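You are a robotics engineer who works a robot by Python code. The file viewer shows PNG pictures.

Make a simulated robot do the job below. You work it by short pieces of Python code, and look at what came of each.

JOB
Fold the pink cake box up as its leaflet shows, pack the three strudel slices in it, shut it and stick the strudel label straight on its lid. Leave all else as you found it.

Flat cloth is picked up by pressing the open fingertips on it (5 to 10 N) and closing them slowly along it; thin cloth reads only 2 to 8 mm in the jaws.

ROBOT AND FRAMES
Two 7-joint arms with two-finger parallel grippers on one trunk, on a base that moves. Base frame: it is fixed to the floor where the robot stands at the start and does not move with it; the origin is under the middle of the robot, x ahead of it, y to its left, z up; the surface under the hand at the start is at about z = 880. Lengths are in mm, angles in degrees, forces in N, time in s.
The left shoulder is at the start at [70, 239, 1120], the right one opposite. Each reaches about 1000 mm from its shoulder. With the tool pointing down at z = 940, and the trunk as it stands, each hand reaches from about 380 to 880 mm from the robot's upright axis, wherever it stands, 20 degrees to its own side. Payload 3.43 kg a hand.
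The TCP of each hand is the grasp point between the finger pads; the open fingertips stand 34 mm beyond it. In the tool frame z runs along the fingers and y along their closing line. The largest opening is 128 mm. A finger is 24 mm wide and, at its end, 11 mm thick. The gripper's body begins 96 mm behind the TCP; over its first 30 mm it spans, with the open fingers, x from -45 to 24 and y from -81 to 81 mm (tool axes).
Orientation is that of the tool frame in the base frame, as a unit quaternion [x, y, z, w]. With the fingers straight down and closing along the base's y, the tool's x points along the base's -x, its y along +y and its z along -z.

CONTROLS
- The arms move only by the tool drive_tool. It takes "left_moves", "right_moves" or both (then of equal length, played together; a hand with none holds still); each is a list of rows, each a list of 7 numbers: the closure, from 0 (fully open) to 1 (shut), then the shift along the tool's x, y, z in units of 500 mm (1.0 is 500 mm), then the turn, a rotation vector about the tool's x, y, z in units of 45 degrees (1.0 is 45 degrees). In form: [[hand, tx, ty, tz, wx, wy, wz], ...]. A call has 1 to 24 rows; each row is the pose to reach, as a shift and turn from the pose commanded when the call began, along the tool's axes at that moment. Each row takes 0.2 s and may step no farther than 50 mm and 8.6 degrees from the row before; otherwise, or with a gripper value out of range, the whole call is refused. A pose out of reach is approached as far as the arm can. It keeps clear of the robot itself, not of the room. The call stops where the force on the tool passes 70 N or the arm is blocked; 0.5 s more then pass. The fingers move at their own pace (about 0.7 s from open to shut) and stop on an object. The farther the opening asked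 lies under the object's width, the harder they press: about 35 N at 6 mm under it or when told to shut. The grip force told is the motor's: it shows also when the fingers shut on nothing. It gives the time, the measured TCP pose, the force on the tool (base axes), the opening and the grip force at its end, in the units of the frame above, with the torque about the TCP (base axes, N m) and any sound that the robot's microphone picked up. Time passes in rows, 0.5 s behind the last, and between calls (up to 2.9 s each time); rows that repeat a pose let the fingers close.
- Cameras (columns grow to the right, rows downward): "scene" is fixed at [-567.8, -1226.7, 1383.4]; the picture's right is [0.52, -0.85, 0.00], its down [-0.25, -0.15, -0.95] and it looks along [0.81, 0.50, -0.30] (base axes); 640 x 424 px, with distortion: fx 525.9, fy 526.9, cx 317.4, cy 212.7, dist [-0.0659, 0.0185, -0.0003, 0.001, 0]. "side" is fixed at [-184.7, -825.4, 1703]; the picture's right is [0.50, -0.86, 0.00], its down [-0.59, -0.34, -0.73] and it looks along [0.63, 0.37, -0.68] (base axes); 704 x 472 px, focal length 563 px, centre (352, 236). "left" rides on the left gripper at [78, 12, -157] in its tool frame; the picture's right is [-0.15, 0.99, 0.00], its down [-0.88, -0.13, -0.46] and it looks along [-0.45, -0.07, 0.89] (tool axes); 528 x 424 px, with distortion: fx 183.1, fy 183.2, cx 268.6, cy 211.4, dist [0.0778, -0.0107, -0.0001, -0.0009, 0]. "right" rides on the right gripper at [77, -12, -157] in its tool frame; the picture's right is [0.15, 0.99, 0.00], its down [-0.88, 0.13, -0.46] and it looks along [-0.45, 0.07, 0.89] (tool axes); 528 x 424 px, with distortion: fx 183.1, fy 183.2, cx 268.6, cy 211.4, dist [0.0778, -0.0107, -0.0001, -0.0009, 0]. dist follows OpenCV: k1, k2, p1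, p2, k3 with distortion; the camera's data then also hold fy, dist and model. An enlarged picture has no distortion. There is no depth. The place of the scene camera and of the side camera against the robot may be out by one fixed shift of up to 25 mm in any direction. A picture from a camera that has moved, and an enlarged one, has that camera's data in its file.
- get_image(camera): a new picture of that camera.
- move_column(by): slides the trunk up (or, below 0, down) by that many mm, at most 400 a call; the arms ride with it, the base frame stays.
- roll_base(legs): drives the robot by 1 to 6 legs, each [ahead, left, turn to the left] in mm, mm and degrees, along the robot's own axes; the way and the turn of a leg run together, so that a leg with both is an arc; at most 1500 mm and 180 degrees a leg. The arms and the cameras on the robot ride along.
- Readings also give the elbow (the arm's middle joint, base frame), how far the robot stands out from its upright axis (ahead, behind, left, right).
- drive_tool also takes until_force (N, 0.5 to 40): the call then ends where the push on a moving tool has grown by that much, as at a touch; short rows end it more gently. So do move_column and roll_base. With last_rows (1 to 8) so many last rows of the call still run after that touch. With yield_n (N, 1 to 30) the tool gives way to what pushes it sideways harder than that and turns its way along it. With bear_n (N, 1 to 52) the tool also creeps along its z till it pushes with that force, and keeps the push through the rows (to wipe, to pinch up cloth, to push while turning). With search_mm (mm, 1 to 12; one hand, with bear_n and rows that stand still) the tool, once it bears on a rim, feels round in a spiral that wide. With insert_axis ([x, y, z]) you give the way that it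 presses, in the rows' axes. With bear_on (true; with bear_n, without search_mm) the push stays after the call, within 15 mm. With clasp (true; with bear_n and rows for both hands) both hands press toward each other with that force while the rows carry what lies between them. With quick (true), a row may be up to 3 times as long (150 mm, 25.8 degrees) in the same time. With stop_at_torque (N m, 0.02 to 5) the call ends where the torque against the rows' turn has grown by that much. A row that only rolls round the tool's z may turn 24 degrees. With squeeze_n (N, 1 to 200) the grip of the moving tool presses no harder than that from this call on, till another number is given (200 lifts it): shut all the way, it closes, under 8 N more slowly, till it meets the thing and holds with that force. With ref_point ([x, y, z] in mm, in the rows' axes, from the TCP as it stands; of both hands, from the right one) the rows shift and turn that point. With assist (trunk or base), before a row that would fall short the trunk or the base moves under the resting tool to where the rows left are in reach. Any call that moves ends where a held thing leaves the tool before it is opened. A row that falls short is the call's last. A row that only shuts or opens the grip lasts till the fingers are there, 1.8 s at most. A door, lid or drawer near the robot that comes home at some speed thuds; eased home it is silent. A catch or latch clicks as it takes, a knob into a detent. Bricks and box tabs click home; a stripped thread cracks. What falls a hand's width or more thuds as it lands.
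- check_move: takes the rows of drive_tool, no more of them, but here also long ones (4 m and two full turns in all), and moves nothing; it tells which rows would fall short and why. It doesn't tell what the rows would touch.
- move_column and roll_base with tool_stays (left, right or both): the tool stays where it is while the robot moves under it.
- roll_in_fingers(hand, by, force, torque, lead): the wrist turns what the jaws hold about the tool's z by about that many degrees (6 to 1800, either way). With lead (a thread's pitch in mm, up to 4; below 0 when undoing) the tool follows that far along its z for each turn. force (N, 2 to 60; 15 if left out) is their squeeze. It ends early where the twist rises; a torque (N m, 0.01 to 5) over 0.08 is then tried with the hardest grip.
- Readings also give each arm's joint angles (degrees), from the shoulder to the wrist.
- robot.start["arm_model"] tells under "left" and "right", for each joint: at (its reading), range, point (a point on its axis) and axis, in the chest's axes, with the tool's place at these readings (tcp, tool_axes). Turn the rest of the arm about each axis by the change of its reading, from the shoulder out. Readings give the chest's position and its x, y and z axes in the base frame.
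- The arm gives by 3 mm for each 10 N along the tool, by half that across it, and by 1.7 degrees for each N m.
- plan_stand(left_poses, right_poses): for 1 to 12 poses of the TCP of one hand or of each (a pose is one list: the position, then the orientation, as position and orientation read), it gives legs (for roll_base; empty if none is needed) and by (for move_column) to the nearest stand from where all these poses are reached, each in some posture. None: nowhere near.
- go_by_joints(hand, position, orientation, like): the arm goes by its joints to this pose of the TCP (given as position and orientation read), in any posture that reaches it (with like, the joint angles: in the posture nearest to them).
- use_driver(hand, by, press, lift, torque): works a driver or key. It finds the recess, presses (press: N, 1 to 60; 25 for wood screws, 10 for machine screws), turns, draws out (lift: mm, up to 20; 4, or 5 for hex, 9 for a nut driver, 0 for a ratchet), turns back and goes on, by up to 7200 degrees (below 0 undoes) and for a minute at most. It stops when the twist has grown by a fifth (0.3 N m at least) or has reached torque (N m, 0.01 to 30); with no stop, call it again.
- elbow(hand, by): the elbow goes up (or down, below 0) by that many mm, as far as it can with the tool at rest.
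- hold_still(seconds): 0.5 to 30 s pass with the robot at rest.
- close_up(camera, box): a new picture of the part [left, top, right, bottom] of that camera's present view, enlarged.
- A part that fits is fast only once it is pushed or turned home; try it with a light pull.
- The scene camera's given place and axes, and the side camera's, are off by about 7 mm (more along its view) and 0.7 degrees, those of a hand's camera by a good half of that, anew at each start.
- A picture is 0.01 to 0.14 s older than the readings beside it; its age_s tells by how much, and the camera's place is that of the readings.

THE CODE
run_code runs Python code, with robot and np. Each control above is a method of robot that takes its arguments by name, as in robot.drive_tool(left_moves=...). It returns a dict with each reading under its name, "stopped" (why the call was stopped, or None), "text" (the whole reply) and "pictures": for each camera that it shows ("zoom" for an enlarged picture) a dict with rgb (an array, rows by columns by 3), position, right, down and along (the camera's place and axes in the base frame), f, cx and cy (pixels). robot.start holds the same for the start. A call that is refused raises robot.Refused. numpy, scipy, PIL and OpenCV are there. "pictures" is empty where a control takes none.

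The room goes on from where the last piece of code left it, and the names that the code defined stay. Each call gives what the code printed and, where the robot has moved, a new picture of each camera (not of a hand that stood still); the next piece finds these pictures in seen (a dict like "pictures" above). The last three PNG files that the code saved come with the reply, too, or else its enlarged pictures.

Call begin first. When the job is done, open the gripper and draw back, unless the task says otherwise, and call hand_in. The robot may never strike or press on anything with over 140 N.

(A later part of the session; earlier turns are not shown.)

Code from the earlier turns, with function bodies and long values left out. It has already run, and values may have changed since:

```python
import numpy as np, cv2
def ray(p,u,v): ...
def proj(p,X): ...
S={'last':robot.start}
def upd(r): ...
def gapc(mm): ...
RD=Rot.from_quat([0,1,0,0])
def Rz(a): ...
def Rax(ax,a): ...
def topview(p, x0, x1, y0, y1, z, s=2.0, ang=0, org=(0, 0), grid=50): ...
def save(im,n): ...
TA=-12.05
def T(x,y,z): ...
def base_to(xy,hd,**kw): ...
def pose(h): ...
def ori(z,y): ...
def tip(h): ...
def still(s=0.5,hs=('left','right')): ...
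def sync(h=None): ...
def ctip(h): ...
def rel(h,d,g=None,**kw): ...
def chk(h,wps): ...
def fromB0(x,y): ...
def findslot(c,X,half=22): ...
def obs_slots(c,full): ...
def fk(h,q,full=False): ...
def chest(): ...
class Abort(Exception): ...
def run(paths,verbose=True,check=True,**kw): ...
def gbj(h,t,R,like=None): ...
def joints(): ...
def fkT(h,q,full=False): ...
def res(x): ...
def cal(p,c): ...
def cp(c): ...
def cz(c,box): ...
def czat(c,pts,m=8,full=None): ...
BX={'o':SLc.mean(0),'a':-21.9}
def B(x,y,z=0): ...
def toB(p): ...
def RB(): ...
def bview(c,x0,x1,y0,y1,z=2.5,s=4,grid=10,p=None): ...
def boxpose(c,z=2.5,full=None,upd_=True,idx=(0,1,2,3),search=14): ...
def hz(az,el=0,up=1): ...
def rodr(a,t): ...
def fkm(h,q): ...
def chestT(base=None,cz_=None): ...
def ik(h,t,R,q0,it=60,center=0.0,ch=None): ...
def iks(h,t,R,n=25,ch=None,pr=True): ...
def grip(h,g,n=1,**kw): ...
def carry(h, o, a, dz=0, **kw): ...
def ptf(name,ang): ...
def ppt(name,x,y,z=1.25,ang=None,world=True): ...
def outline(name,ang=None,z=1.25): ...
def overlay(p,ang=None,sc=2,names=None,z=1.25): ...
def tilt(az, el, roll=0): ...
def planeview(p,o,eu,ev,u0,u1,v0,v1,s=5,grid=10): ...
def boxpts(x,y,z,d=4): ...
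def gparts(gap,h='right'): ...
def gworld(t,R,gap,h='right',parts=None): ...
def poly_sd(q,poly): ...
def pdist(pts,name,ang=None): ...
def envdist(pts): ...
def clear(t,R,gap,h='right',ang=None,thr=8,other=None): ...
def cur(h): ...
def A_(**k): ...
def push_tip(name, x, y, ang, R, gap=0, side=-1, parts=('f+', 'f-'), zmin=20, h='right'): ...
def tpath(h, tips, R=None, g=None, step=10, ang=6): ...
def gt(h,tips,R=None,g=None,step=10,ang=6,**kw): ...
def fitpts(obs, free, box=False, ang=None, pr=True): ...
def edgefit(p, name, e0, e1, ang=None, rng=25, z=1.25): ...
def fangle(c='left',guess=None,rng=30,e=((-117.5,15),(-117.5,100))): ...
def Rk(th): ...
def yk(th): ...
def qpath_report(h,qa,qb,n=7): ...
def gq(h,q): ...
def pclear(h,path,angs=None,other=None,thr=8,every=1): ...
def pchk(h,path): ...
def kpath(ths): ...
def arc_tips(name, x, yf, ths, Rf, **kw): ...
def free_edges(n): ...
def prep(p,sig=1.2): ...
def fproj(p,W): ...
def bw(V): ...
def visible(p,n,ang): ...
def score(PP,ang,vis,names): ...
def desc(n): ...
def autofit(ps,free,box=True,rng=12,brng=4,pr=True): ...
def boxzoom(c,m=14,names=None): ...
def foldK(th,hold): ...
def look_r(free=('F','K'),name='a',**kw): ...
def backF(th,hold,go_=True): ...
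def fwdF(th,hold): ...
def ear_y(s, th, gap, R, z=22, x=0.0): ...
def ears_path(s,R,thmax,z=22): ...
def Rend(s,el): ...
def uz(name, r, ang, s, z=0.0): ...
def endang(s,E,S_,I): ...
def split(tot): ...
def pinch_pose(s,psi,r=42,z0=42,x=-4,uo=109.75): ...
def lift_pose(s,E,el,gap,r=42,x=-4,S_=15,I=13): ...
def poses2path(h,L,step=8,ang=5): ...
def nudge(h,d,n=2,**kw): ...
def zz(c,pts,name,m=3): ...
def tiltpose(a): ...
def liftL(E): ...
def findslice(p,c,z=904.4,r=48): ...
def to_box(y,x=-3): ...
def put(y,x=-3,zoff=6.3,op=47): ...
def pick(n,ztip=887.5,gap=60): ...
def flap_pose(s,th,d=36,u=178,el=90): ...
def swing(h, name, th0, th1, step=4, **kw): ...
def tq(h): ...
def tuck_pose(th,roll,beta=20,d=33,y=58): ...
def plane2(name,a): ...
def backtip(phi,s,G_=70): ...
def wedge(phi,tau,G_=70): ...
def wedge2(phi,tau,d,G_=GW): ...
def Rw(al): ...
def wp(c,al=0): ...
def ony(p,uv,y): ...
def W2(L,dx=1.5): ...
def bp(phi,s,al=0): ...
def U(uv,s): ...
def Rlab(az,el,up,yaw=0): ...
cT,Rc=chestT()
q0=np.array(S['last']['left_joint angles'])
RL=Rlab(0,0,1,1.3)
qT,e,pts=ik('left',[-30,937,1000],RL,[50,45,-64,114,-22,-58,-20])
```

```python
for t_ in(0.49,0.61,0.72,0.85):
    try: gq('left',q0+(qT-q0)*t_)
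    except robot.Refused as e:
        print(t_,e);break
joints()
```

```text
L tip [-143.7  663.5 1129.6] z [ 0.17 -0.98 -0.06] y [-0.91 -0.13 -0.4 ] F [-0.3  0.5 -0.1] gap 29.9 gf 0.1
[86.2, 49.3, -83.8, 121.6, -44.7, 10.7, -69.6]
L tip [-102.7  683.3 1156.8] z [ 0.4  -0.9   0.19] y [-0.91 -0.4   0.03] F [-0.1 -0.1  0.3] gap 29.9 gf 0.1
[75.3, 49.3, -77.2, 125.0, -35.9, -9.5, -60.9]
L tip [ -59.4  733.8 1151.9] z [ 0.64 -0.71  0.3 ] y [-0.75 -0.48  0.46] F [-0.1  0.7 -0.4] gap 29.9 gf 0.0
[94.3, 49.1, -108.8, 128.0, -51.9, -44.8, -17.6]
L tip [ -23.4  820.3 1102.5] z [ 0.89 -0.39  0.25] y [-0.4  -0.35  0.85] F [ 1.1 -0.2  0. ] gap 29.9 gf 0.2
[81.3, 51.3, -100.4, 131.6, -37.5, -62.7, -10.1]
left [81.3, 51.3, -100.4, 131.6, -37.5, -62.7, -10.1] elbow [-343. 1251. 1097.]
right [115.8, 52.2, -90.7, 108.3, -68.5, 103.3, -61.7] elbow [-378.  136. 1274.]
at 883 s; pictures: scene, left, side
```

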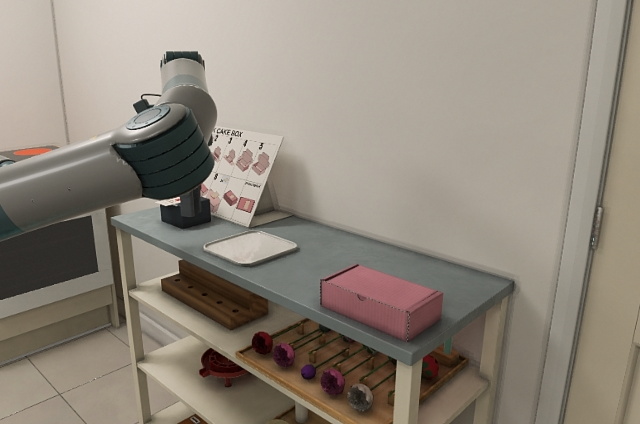

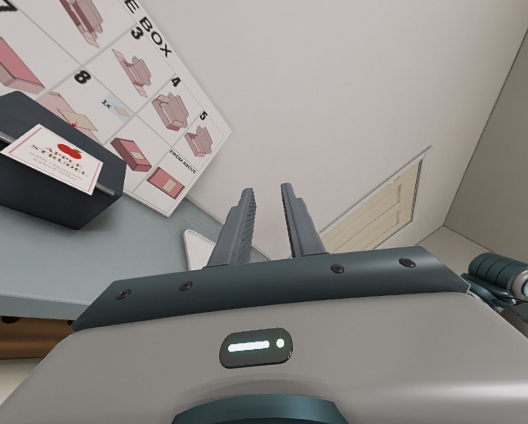

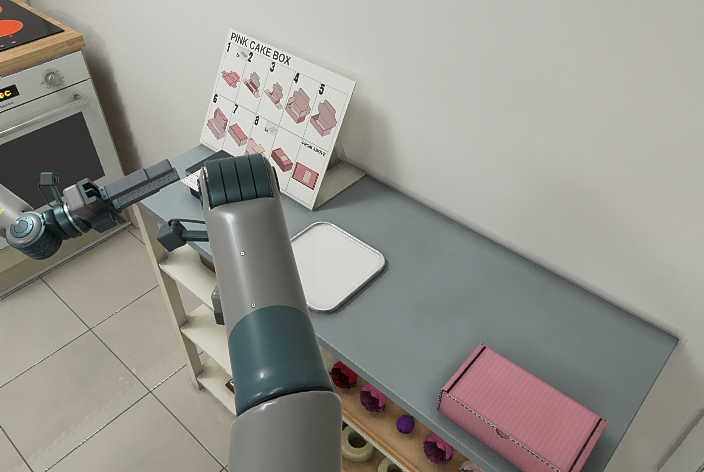

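```python
path=tpath('left',[([15,900,1030],Rlab(-8,0,1,1.3),gapc(24)),([30,937,975],RL),[35,937,954.3]],step=15,ang=5)
if pchk('left',path):
    run({'left':path});joints();still(0.5,['left'])
    pz3=czat('left',[[x,y,z] for x in(10,150) for y in(885,990) for z in(930,980)],4)
    im=cv2.resize(pz3['rgb'],None,fx=2,fy=2,interpolation=cv2.INTER_CUBIC)
    LAB=np.array([[60.19,906.86,954.4],[58.87,966.94,954.37],[144.15,969.05,953.9],[145.37,908.73,954.2]])
    for u in proj(pz3,LAB): cv2.circle(im,tuple(np.round((u+.5)*2-.5).astype(int)),3,(0,255,0),1)
    save(im,'a')
    pchk('left',tpath('left',[[75,937,954.3],[75,937,975],[40,937,1000]],step=20))
```

```text
every row is in reach
L tip [ 35.1 936.4 953.9] z [1.   0.03 0.  ] y [-0.  0.  1.] F [-0.1 -0.4 -0.3] gap 24.0 gf 0.0
left [68.5, 49.6, -95.0, 121.9, -26.1, -77.0, 10.8] elbow [-354. 1240. 1029.]
right [116.3, 52.0, -90.5, 107.8, -68.1, 103.8, -61.8] elbow [-373.  136. 1268.]
L tip [ 35.2 936.6 953.7] z [1.   0.02 0.  ] y [-0.  0.  1.] F [-0.3  0.6 -0.2] gap 24.0 gf 0.0
every row is in reach
at 887 s; pictures: scene, left, side, a.png
```

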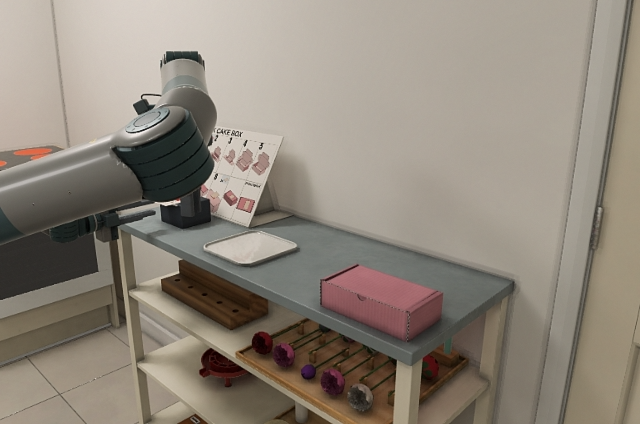

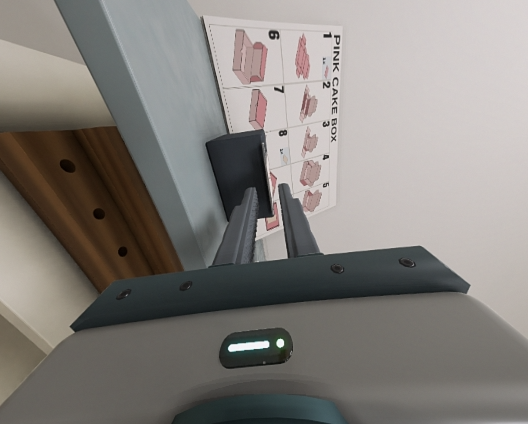

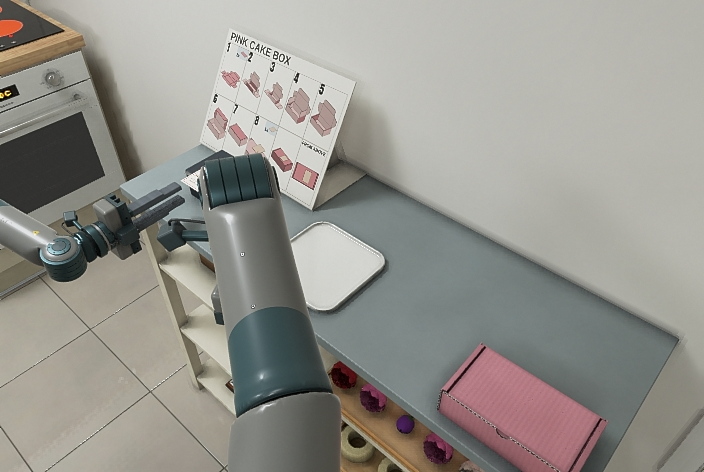

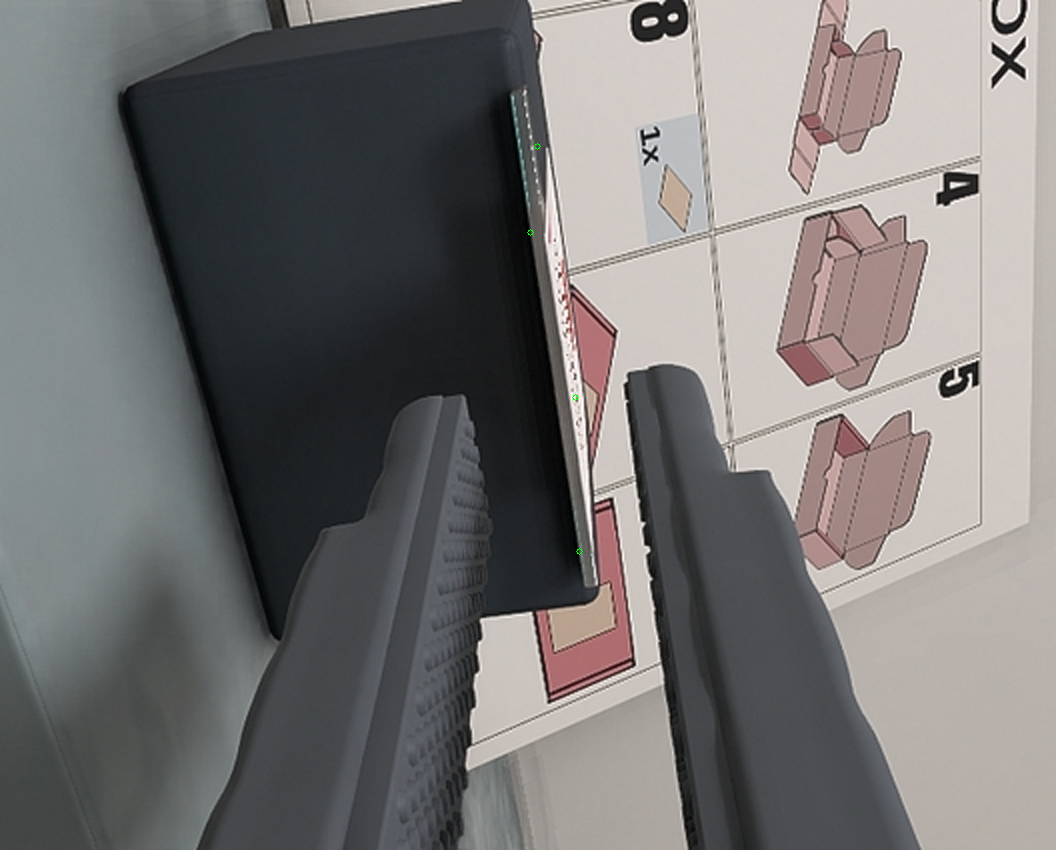

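```python
for uv,k in(((542,231),1),((591,553),0),((549,146),2)):
    o,d=ray(pz3,*U(uv,2));t_=(LAB[k][0]-o[0])/d[0];print(np.round(o+d*t_,1))
gt('right',[[-175,330,970]],step=30,verbose=False)
r=gt('left',[[50,937,956.3],[74,937.5,956.3]],step=4,until_force=2)
still(0.5,['left'])
pz3=czat('left',[[x,y,z] for x in(30,130) for y in(895,980) for z in(935,975)],4)
save(cv2.resize(pz3['rgb'],None,fx=2,fy=2,interpolation=cv2.INTER_CUBIC),'a')
pzs=cz('side',[150,140,255,220]);save(cv2.resize(pzs['rgb'],None,fx=1.5,fy=1.5,interpolation=cv2.INTER_CUBIC),'b')
```

```text
[ 58.9 966.8 956.3]
[ 60.2 906.1 956.5]
[144.2 968.7 956.7]
L tip [ 73.3 937.7 955.4] z [1.   0.03 0.  ] y [-0. -0.  1.] F [0.1 0.5 0. ] gap 24.0 gf 0.0
L tip [ 73.2 937.6 955.6] z [1.   0.02 0.  ] y [-0.  0.  1.] F [-0.3  0.4  0. ] gap 24.0 gf 0.0
at 892 s; pictures: scene, right, left, side, a.png, b.png
```

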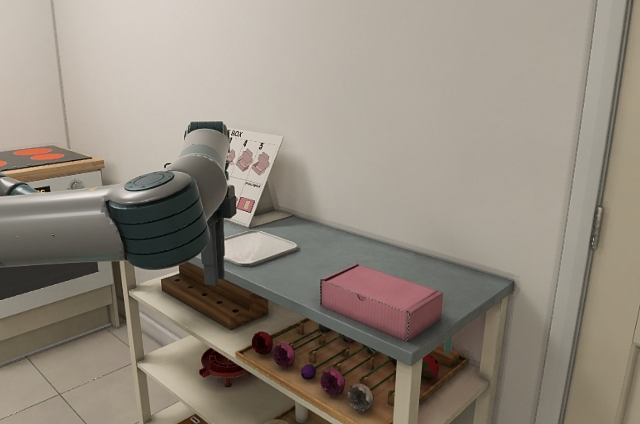

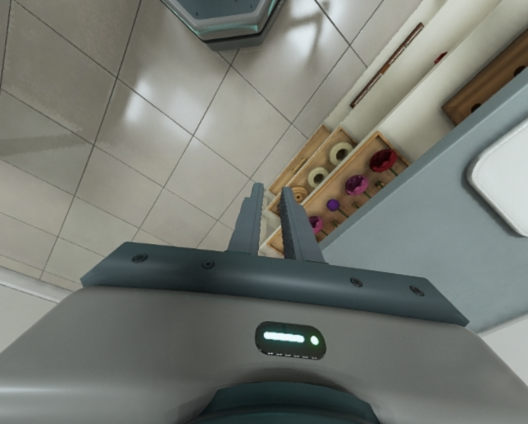

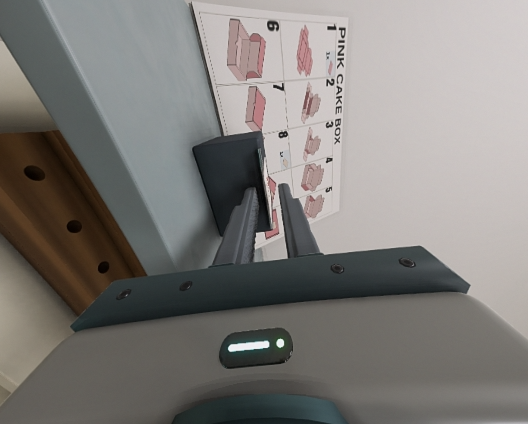

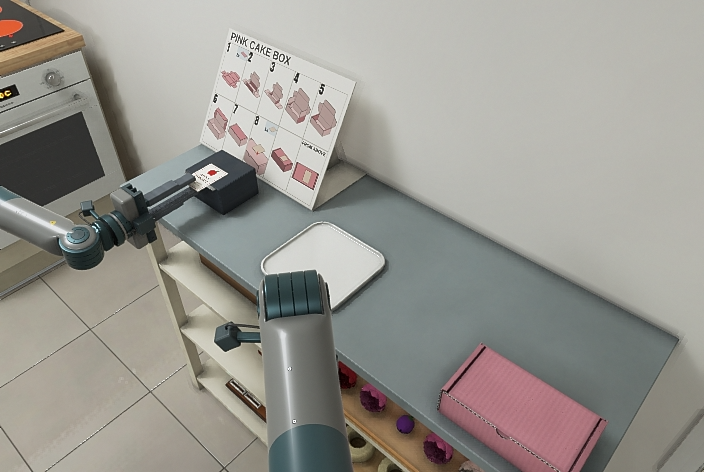

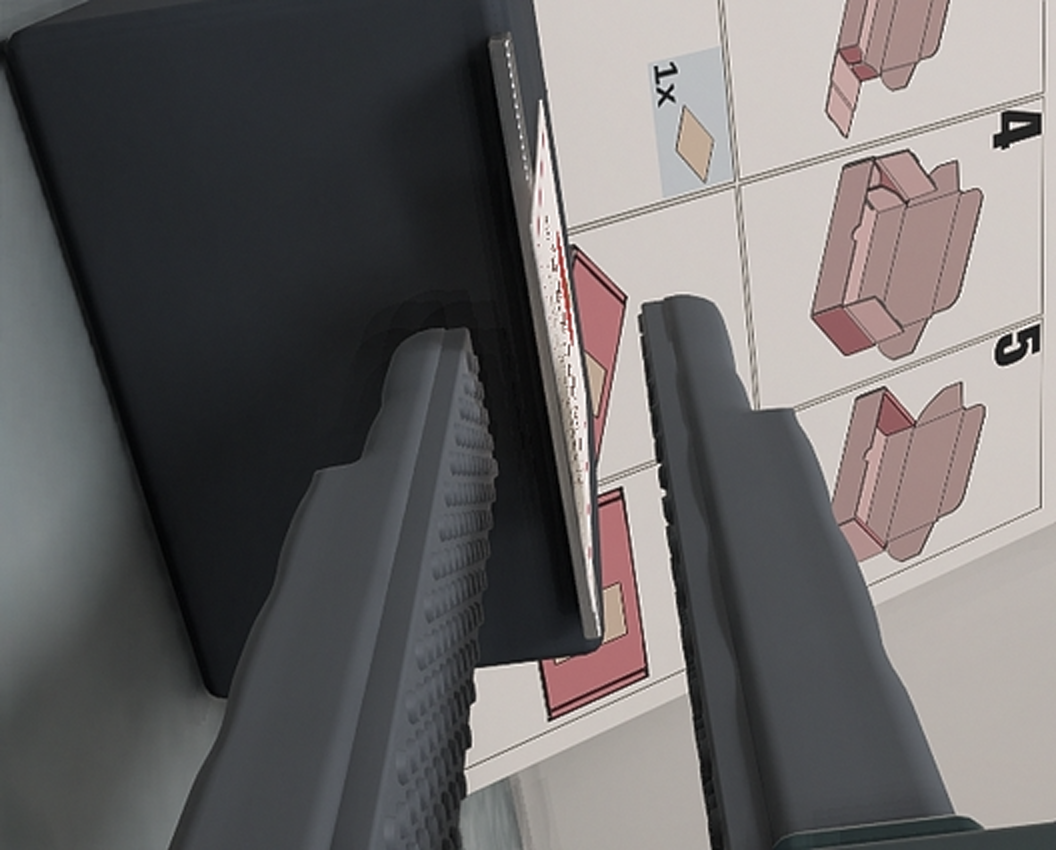

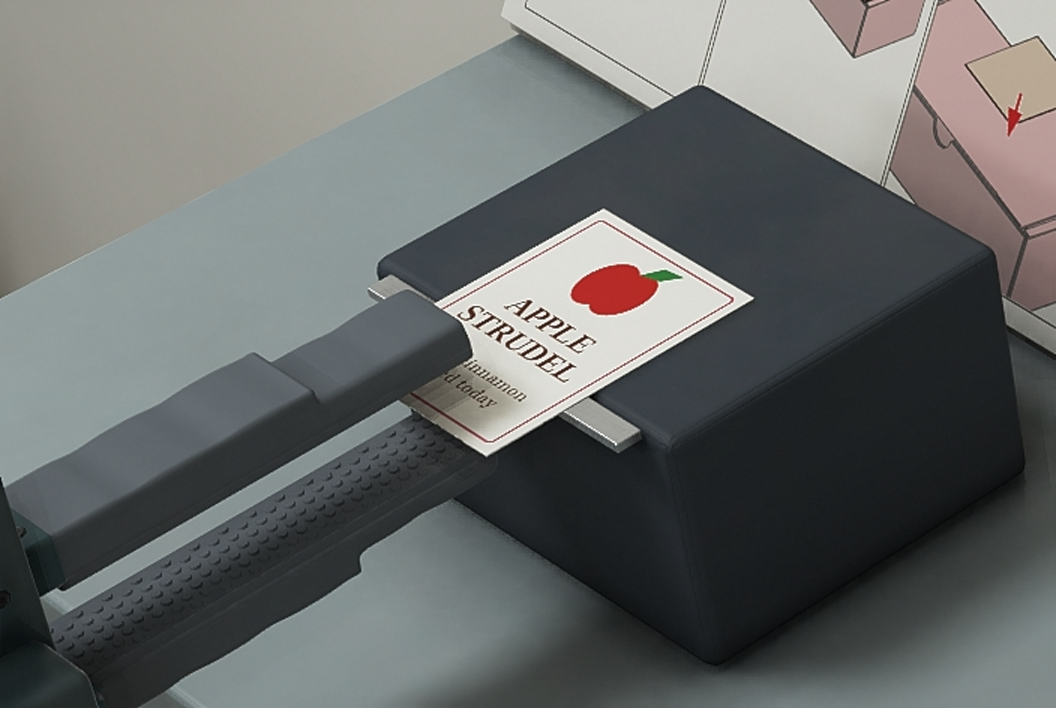

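```python
rel('left',[1.0,0,0.8],verbose=False)
r=grip('left',1.0,1,squeeze_n=15)
still(0.7,['left'])
GL=(tip('left').copy(),pose('left')[1])
r=gt('left',[ctip('left')+[-1,0,6]],step=1.5,until_force=3)
still(0.7,['left']);print(tq('left'))
pz3=czat('left',[[x,y,z] for x in(30,130) for y in(895,980) for z in(935,975)],4)
save(cv2.resize(pz3['rgb'],None,fx=2,fy=2,interpolation=cv2.INTER_CUBIC),'a')
pzs=cz('side',[150,140,255,220]);save(cv2.resize(pzs['rgb'],None,fx=1.5,fy=1.5,interpolation=cv2.INTER_CUBIC),'b')
```

```text
L tip [ 73.6 938.6 956.5] z [ 1.    0.03 -0.  ] y [ 0. -0.  1.] F [ 0.8  0.2 -0.1] gap 0.3 gf 1.3
L tip [ 73.7 938.6 956.3] z [ 1.    0.03 -0.  ] y [ 0. -0.  1.] F [-0.5 -0.6 -0.3] gap 0.3 gf 1.5
L tip [ 72.3 936.4 962.8] z [ 1.    0.03 -0.  ] y [ 0. -0.  1.] F [-0.2 -0.   0.7] gap 0.3 gf 1.5
L tip [ 72.3 936.5 962.9] z [ 1.    0.03 -0.  ] y [ 0. -0.  1.] F [ 0.6 -0.6  0.2] gap 0.3 gf 2.2
{'left_ft_torque': array([-0.02, -0.01,  0.02])}
at 897 s; pictures: scene, left, side, a.png, b.png
```

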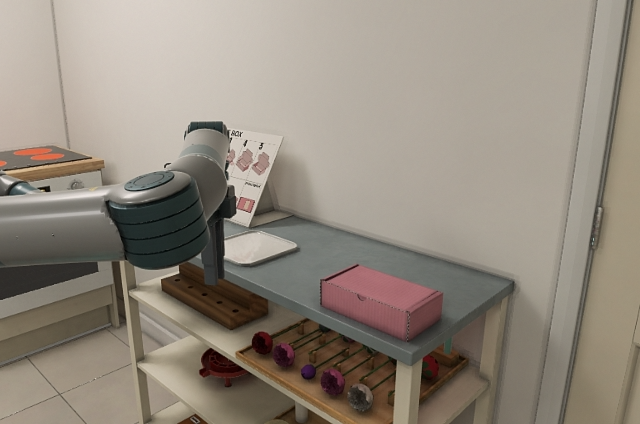

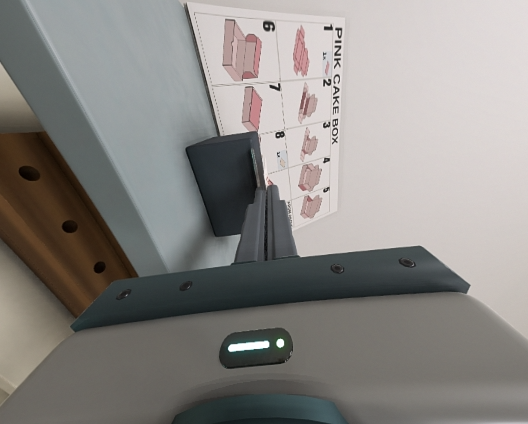

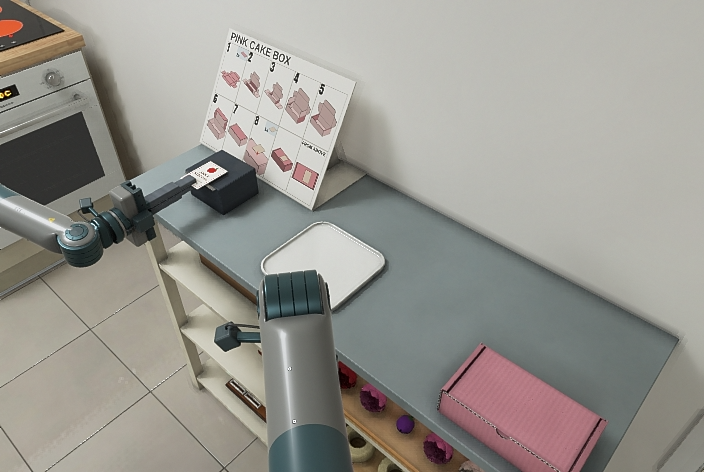

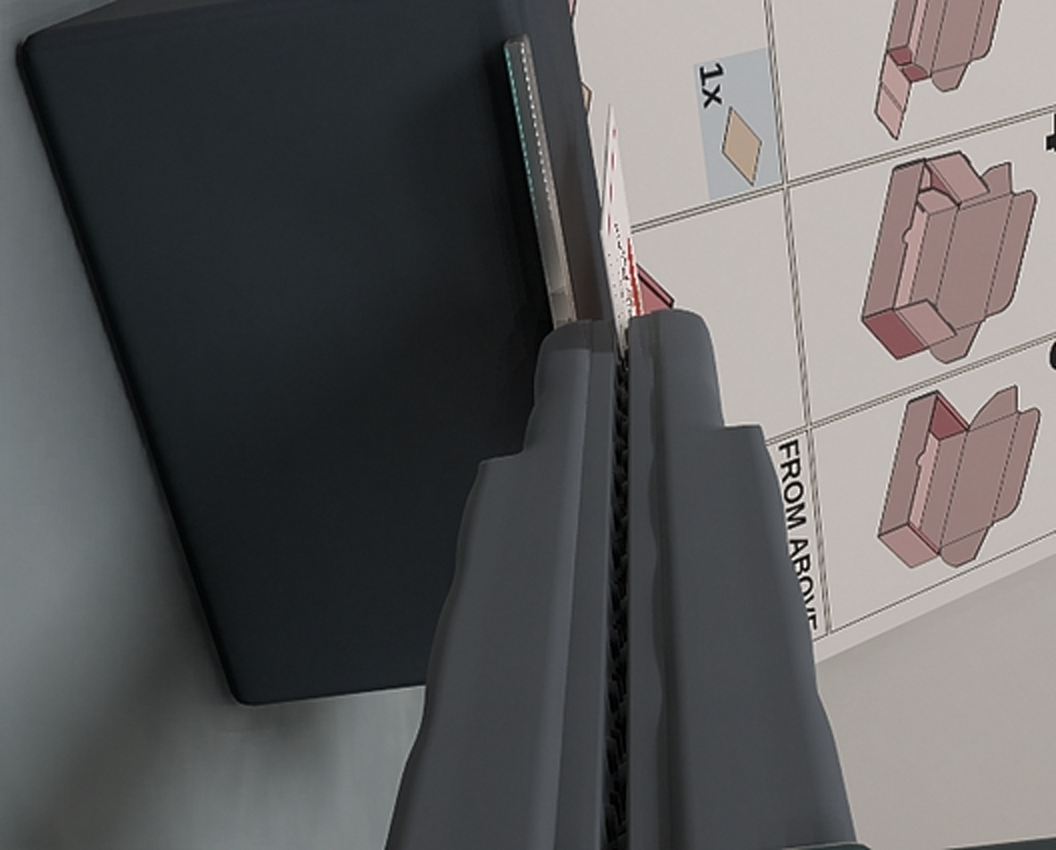

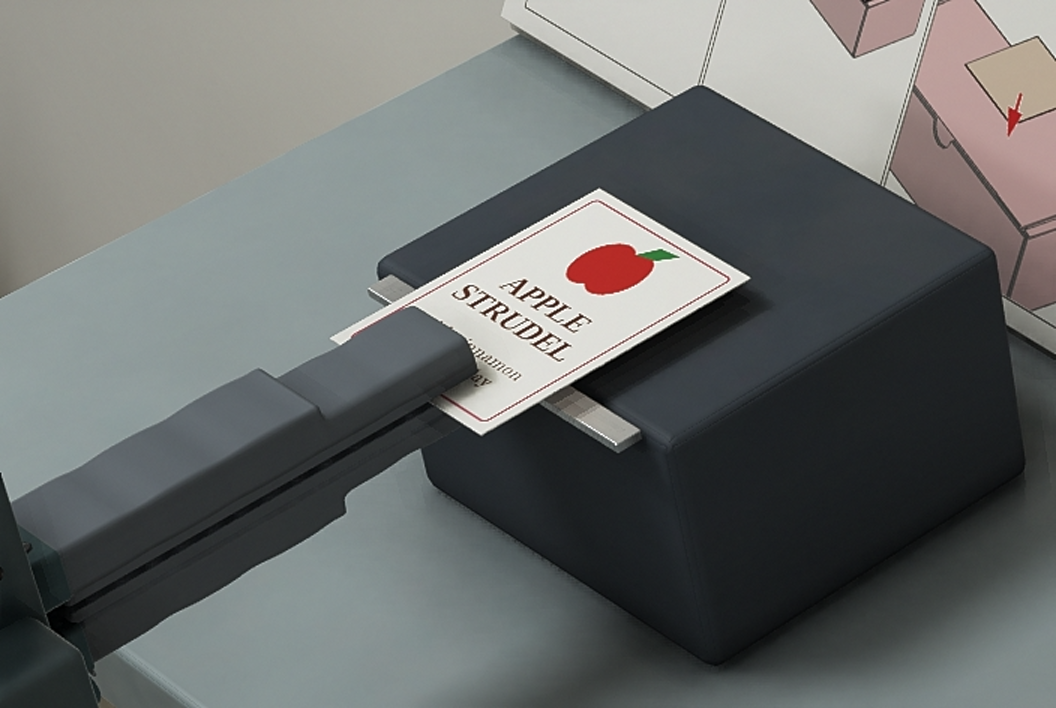

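```python
gt('left',[ctip('left')+[-5,0,30],[55,937,1010]],step=8)
qL=np.array(S['last']['left_joint angles']);qR=np.array(S['last']['right_joint angles']);print(qL,qR)
cT,Rc=chestT()
res_=[]
for hd in(0,15,30):
  for bx in(-540,-580,-620,-660):
    for by in(-200,-120,-40,40,120):
        ch=(np.array([bx,by,cT[2]]),Rz(hd))
        q1,e1,p1=ik('left',B(-28.5,-20,75),Rlab(0,12,1,1.0),qL,center=0.1,ch=ch)
        q3,e3,p3=ik('left',B(-75,-20,85),Rlab(0,12,1,1.0),q1,center=0.1,ch=ch)
        q2,e2,p2=ik('right',B(37,-20,61),RD,qR+[0,0,0,0,0,0,-50],center=0.1,ch=ch)
        if max(e1,e2,e3)<3e-3: res_.append((hd,bx,by,np.round(q1).astype(int).tolist(),np.round(q3[[3,5]]).tolist(),np.round(q2).astype(int).tolist(),np.round(p2[3]).tolist()))
for r_ in res_: print(r_)
```

```text
L tip [  56.1  936.9 1009.9] z [ 1.    0.03 -0.  ] y [0. 0. 1.] F [-0.  -0.3 -0.6] gap 0.3 gf 1.8
[ 74.3  49.8 -92.7 122.  -18.3 -75.2   7.2] [105.4  62.4 -94.5 113.2 -79.9  95.5 -69.3]
(0, -540, 120, [29, 1, -58, 130, -40, -97, -48], [135.0, -89.0], [101, 13, -97, 79, -79, 87, -116], [-56.0, -184.0, 1222.0])
(0, -580, 40, [40, 18, -61, 133, -26, -98, -34], [139.0, -91.0], [99, -1, -96, 57, -79, 89, -123], [-90.0, -160.0, 1209.0])
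(0, -580, 120, [38, 6, -62, 125, -33, -98, -38], [131.0, -90.0], [99, 10, -97, 68, -79, 89, -123], [-91.0, -159.0, 1214.0])
(0, -620, 40, [46, 21, -64, 127, -21, -95, -27], [134.0, -91.0], [97, -6, -95, 41, -81, 92, -133], [-134.0, -118.0, 1196.0])
(0, -620, 120, [45, 9, -65, 119, -26, -97, -30], [126.0, -90.0], [98, 5, -96, 55, -80, 90, -131], [-128.0, -126.0, 1204.0])
(0, -660, 120, [51, 11, -67, 113, -21, -93, -25], [121.0, -90.0], [96, -2, -94, 36, -83, 93, -143], [-169.0, -72.0, 1192.0])
(15, -540, -40, [44, 19, -68, 134, -18, -91, -31], [141.0, -90.0], [101, 14, -98, 76, -78, 87, -104], [7.0, -213.0, 1221.0])
(15, -540, 40, [40, 6, -69, 128, -26, -94, -37], [135.0, -89.0], [101, 25, -98, 87, -80, 87, -104], [7.0, -213.0, 1220.0])
(15, -540, 120, [37, -5, -71, 120, -32, -94, -39], [127.0, -87.0], [101, 35, -97, 94, -81, 89, -106], [-6.0, -208.0, 1214.0])
(15, -580, -120, [52, 32, -70, 130, -10, -79, -21], [138.0, -83.0], [98, -1, -96, 49, -80, 90, -115], [-55.0, -184.0, 1203.0])
(15, -580, -40, [49, 19, -70, 127, -15, -87, -27], [135.0, -88.0], [99, 12, -97, 66, -79, 89, -111], [-34.0, -196.0, 1213.0])
(15, -580, 40, [46, 7, -70, 122, -21, -91, -31], [130.0, -89.0], [100, 22, -98, 78, -80, 88, -111], [-31.0, -197.0, 1215.0])
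(15, -580, 120, [45, -4, -72, 115, -27, -92, -32], [122.0, -88.0], [100, 33, -97, 85, -81, 89, -113], [-42.0, -192.0, 1211.0])
(15, -620, -120, [55, 30, -71, 123, -8, -75, -20], [132.0, -80.0], [96, -7, -94, 30, -83, 93, -128], [-112.0, -140.0, 1190.0])
(15, -620, -40, [53, 19, -71, 121, -12, -82, -23], [129.0, -85.0], [98, 8, -97, 54, -80, 90, -120], [-77.0, -170.0, 1204.0])
(15, -620, 40, [52, 8, -72, 116, -17, -87, -26], [124.0, -88.0], [99, 20, -97, 67, -80, 90, -118], [-69.0, -175.0, 1208.0])
(15, -620, 120, [50, -3, -74, 108, -22, -89, -27], [116.0, -88.0], [99, 30, -97, 76, -81, 90, -120], [-76.0, -170.0, 1207.0])
(15, -660, -40, [57, 18, -72, 114, -10, -78, -21], [122.0, -82.0], [96, 2, -95, 37, -82, 93, -131], [-126.0, -127.0, 1192.0])
(15, -660, 40, [56, 7, -73, 109, -14, -82, -23], [117.0, -85.0], [98, 15, -96, 54, -81, 91, -127], [-109.0, -144.0, 1201.0])
(15, -660, 120, [55, -3, -75, 102, -18, -85, -23], [110.0, -86.0], [98, 26, -97, 64, -82, 91, -127], [-111.0, -142.0, 1202.0])
(30, -540, -200, [57, 30, -75, 125, -4, -65, -22], [134.0, -69.0], [99, 13, -98, 65, -79, 89, -99], [33.0, -221.0, 1212.0])
(30, -540, -120, [54, 19, -75, 126, -8, -75, -25], [134.0, -79.0], [101, 25, -98, 81, -80, 88, -95], [55.0, -226.0, 1217.0])
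(30, -540, -40, [50, 7, -76, 124, -14, -82, -29], [132.0, -85.0], [101, 36, -97, 92, -81, 89, -94], [60.0, -227.0, 1213.0])
(30, -540, 40, [46, -4, -77, 119, -20, -86, -33], [127.0, -86.0], [100, 47, -95, 101, -82, 91, -96], [52.0, -225.0, 1202.0])
(30, -540, 120, [41, -14, -79, 112, -26, -87, -36], [119.0, -84.0], [99, 57, -92, 107, -84, 94, -100], [30.0, -219.0, 1187.0])
(30, -580, -200, [60, 26, -75, 118, -3, -61, -22], [127.0, -66.0], [98, 11, -97, 55, -80, 90, -107], [-12.0, -206.0, 1204.0])
(30, -580, -120, [57, 17, -76, 119, -7, -71, -24], [128.0, -76.0], [100, 24, -98, 72, -80, 89, -102], [14.0, -215.0, 1211.0])
(30, -580, -40, [54, 6, -77, 117, -11, -78, -26], [125.0, -82.0], [100, 35, -97, 84, -81, 90, -101], [21.0, -218.0, 1209.0])
(30, -580, 40, [51, -4, -78, 112, -17, -82, -28], [120.0, -84.0], [100, 45, -96, 93, -83, 91, -102], [14.0, -215.0, 1201.0])
(30, -580, 120, [47, -15, -80, 105, -22, -84, -30], [113.0, -84.0], [99, 55, -93, 99, -84, 93, -106], [-5.0, -208.0, 1188.0])
(30, -620, -200, [62, 23, -76, 111, -1, -58, -22], [120.0, -63.0], [97, 7, -96, 41, -82, 92, -117], [-63.0, -179.0, 1194.0])
(30, -620, -120, [59, 14, -76, 111, -5, -66, -23], [121.0, -72.0], [99, 21, -97, 62, -81, 90, -110], [-29.0, -198.0, 1205.0])
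(30, -620, -40, [57, 4, -77, 109, -10, -73, -24], [118.0, -78.0], [99, 33, -97, 75, -82, 90, -108], [-18.0, -203.0, 1206.0])
(30, -620, 40, [55, -6, -79, 105, -14, -78, -25], [114.0, -82.0], [100, 43, -96, 84, -83, 91, -109], [-23.0, -201.0, 1200.0])
(30, -620, 120, [52, -16, -80, 98, -18, -80, -25], [107.0, -83.0], [99, 53, -94, 91, -84, 93, -112], [-40.0, -192.0, 1189.0])
(30, -660, -120, [62, 11, -77, 104, -4, -62, -22], [113.0, -67.0], [97, 18, -96, 49, -82, 92, -119], [-75.0, -171.0, 1197.0])
(30, -660, -40, [60, 2, -78, 102, -8, -68, -22], [111.0, -74.0], [99, 30, -97, 64, -82, 91, -116], [-59.0, -182.0, 1201.0])
(30, -660, 40, [58, -7, -79, 97, -12, -73, -22], [107.0, -78.0], [99, 41, -96, 75, -83, 92, -116], [-60.0, -181.0, 1198.0])
(30, -660, 120, [56, -17, -80, 90, -16, -75, -22], [100.0, -80.0], [99, 50, -95, 81, -85, 93, -119], [-73.0, -172.0, 1190.0])
at 899 s; pictures: scene, left, side
```

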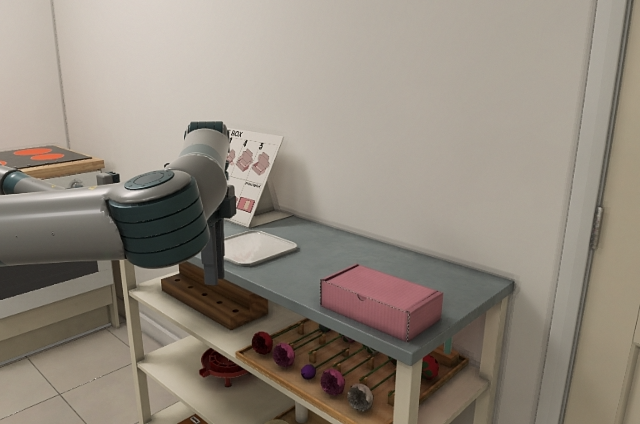

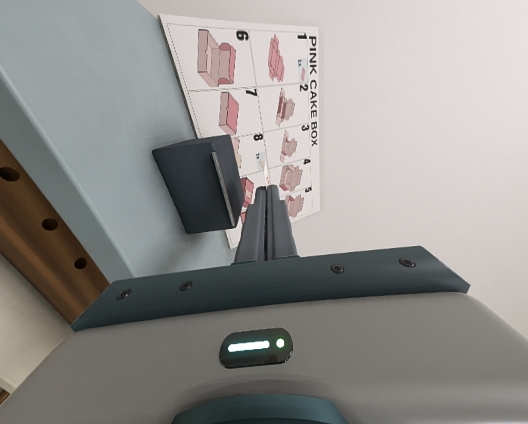

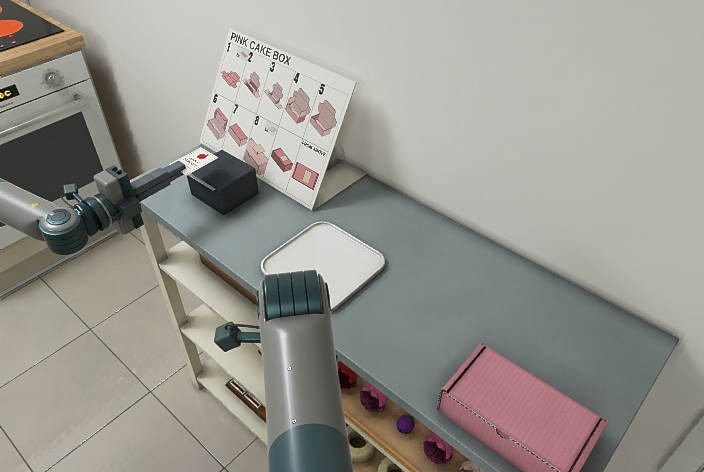

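```python
gt('right',[([-190,260,1100],Rz(-75)*RD)],step=30,verbose=False)
path=tpath('right',[([-200,200,1120],tilt(-100,55,180))],step=30)
print(tilt(-100,55,180).apply([0,0,1]),tilt(-100,55,180).apply([1,0,0]))
p=cp('right')
tv=topview(p,-1800,500,-1600,700,0,s=0.4,grid=200);save(tv,'a')
p=cp('scene');print(p['position'])
print({k:v for k,v in S['last'].items() if 'stand' in k})
```

```text
[-0.1  -0.56 -0.82] [-0.14 -0.81  0.57]
[-707.52 -456.36 1383.4 ]
{'stands out': [759.0, 299.0, 616.0, 689.0]}
at 900 s; pictures: scene, right, side, a.png
```

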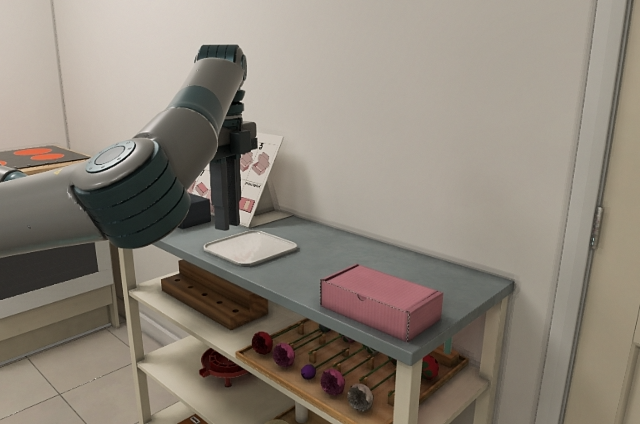

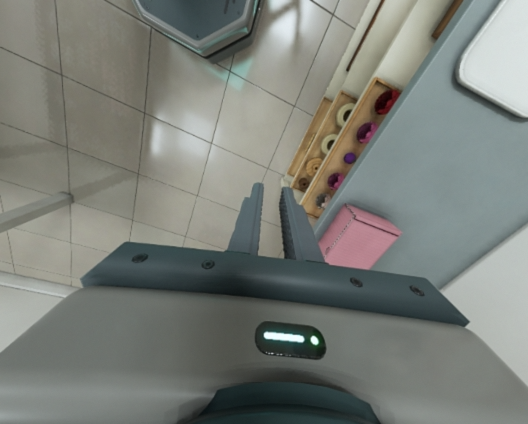

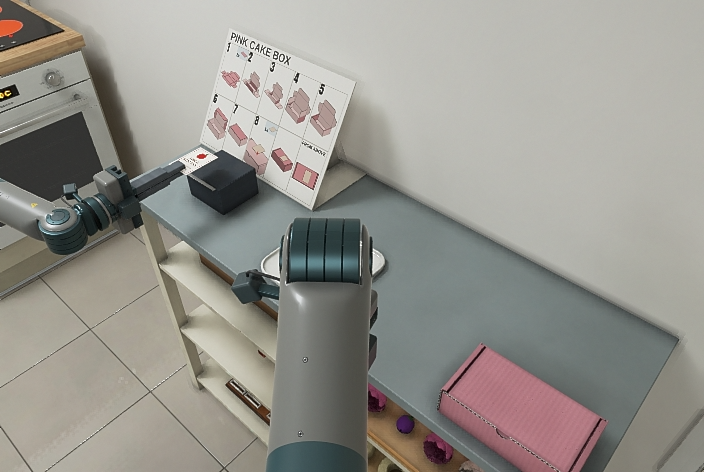

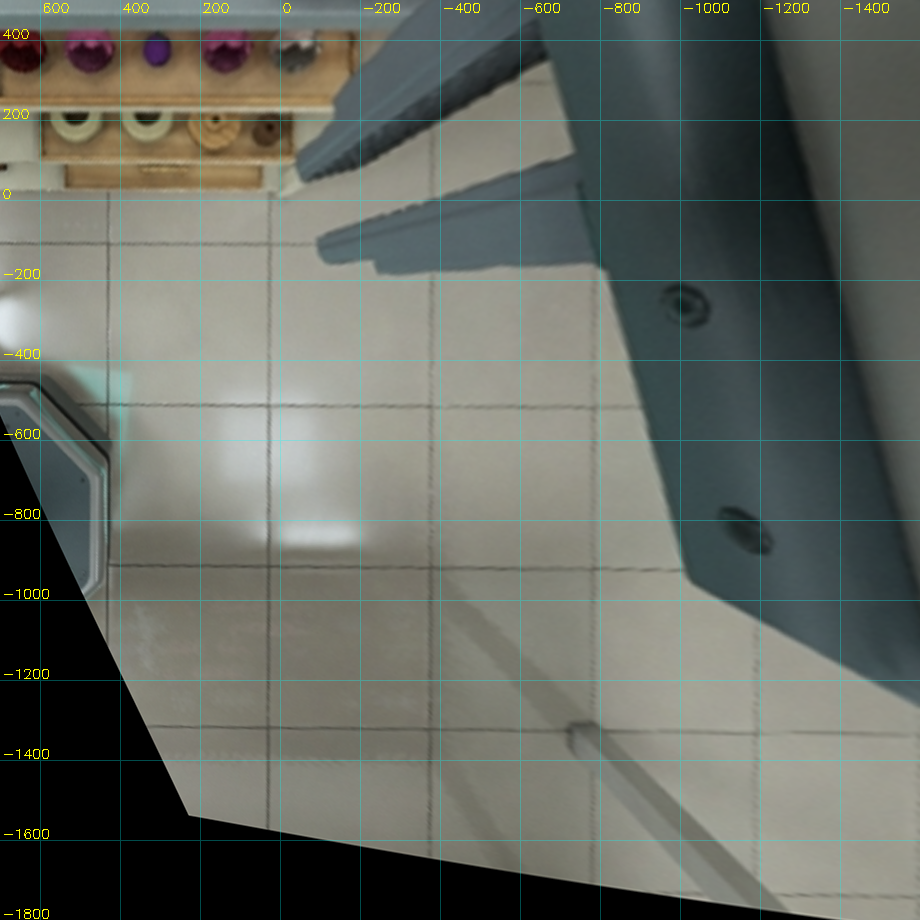

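```python
path=tpath('left',[([30,900,1050],Rlab(0,6,1,-3)),([-40,560,1050],Rlab(0,12,1,-24))],step=20,ang=5)
if pchk('left',path):
    run({'left':path});joints()
    r=upd(robot.roll_base(legs=[[0,0,25.0]]));sync();print(r['stopped'],tip('left'),tip('right'))
    base_to(T(-610,-80,0),TA+25);sync();joints();print(tip('left'),tip('right'),pose('left')[1].apply([0,0,1]))
    still(0.5)
```

```text
every row is in reach
L tip [ -39.1  560.2 1049.7] z [ 0.89 -0.39 -0.21] y [ 0.19 -0.08  0.98] F [-0.  -0.4  0.6] gap 0.3 gf 1.5
left [84.3, 12.8, -89.9, 121.1, 6.7, -85.0, -3.0] elbow [-211.  998. 1096.]
right [119.0, 65.1, -92.0, 103.0, -72.0, 110.5, -64.5] elbow [-452.   78. 1240.]
None [ -43.05  852.68 1049.43] [ -53.81  518.44 1097.7 ]
[-394.2, -878.9, 12.3] None T [-610.35  -79.98    0.  ]
left [84.2, 12.9, -89.9, 121.2, 6.7, -85.0, -3.0] elbow [-286.  397. 1098.]
right [119.0, 65.1, -92.0, 103.0, -72.0, 110.5, -64.5] elbow [-125. -539. 1246.]
[  50.02   69.38 1051.04] [  38.42 -263.63 1098.8 ] [ 0.98  0.01 -0.21]
L tip [  51.    69.5 1049.3] z [ 0.98  0.01 -0.21] y [0.21 0.   0.98] F [ 0.5  0.8 -0.2] gap 0.3 gf 1.5
R tip [  38.8 -264.7 1098.7] z [ 0.  0. -1.] y [0.77 0.64 0.  ] F [-1.3 -0.9  0.5] gap 19.6 gf 0.1
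at 912 s; pictures: scene, right, left, side
```

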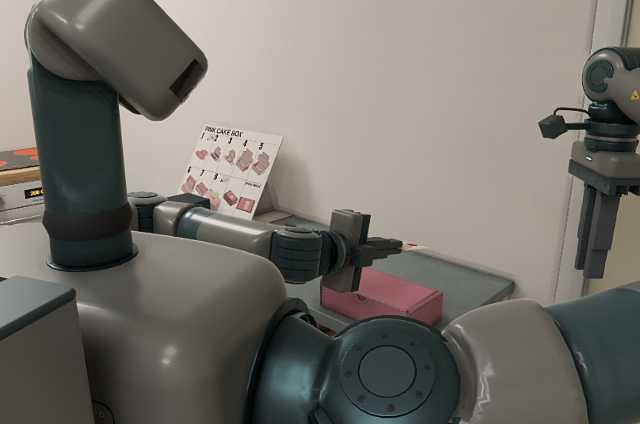

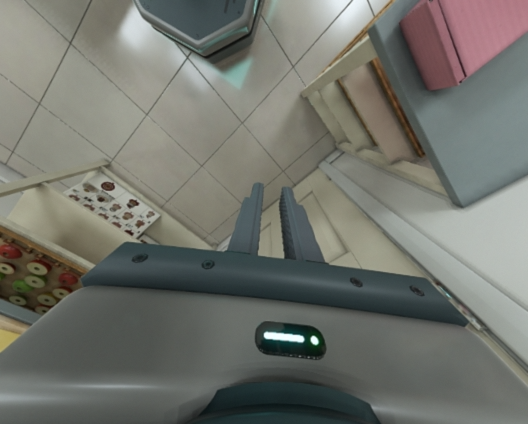

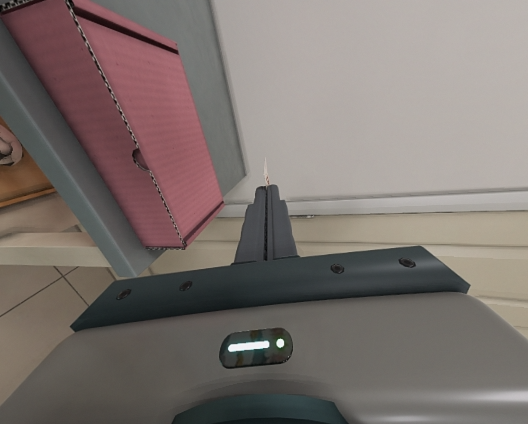

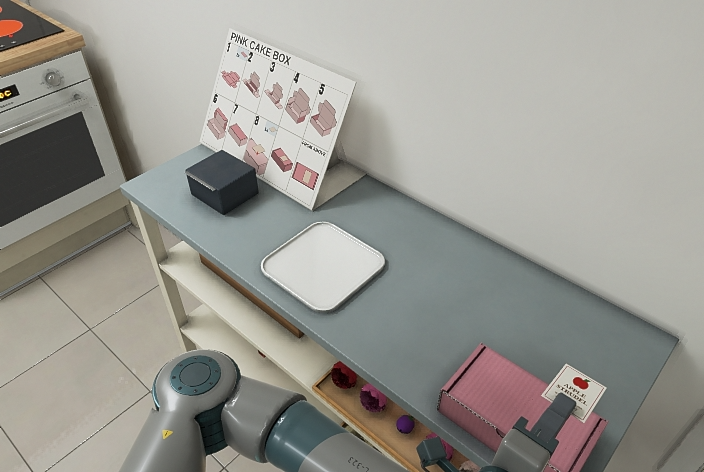

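```python
RP=Rlab(0,12,1,BX['a']+0.2)
path=tpath('left',[(B(-27,-18.6,130),RP),B(-27,-18.6,92)],step=10,ang=4)
pclear('left',path,thr=15,every=3)
if pchk('left',path): run({'left':path})
path=tpath('right',[(B(60,-200,190),RB()*Rz(-20)*RD,1.0),(B(70,-20,130),RB()*RD)],step=25,ang=6)
pclear('right',path,thr=15,every=2,other=cur('left'))
if pchk('right',path): run({'right':path})
still(0.7);joints()
boxc=[B(x,y,z) for x in(-62,62) for y in(-110,110) for z in(50,62)]
ps=[czat('right',boxc,8),czat('left',boxc,8),czat('side',boxc,8)]
save(cv2.resize(ps[0]['rgb'],None,fx=2.4,fy=2.4,interpolation=cv2.INTER_CUBIC),'a')
save(overlay(ps[0],sc=2.4,names=['F','SL','SR','lid']),'b')
save(overlay(ps[1],sc=2,names=['F','SL','SR','lid']),'c')
```

```text
every row is in reach
L tip [ 54.2 105.6 970.9] z [ 0.98  0.02 -0.21] y [0.21 0.01 0.98] F [ 0.3 -0.9  0. ] gap 0.3 gf 1.8
every row is in reach
R tip [ 150.   107.3 1011.3] z [-0.  0. -1.] y [-0.02  1.    0.  ] F [ 0.3 -0.6 -0.5] gap 0.0 gf 13.1
L tip [ 54.2 107.7 971.4] z [ 0.98  0.02 -0.21] y [0.21 0.01 0.98] F [0.5 0.9 0.1] gap 0.3 gf 1.2
R tip [ 150.4  107.4 1011.4] z [-0.    0.01 -1.  ] y [-0.02  1.    0.01] F [-0.4 -0.2 -0.1] gap 0.0 gf 12.4
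left [77.4, 17.5, -95.0, 119.3, -3.0, -79.2, -0.6] elbow [-316.  421. 1051.]
right [102.1, 15.7, -91.2, 53.4, -81.8, 98.1, -118.7] elbow [ -37. -180. 1227.]
at 919 s; pictures: scene, right, left, side, a.png, b.png, c.png
```

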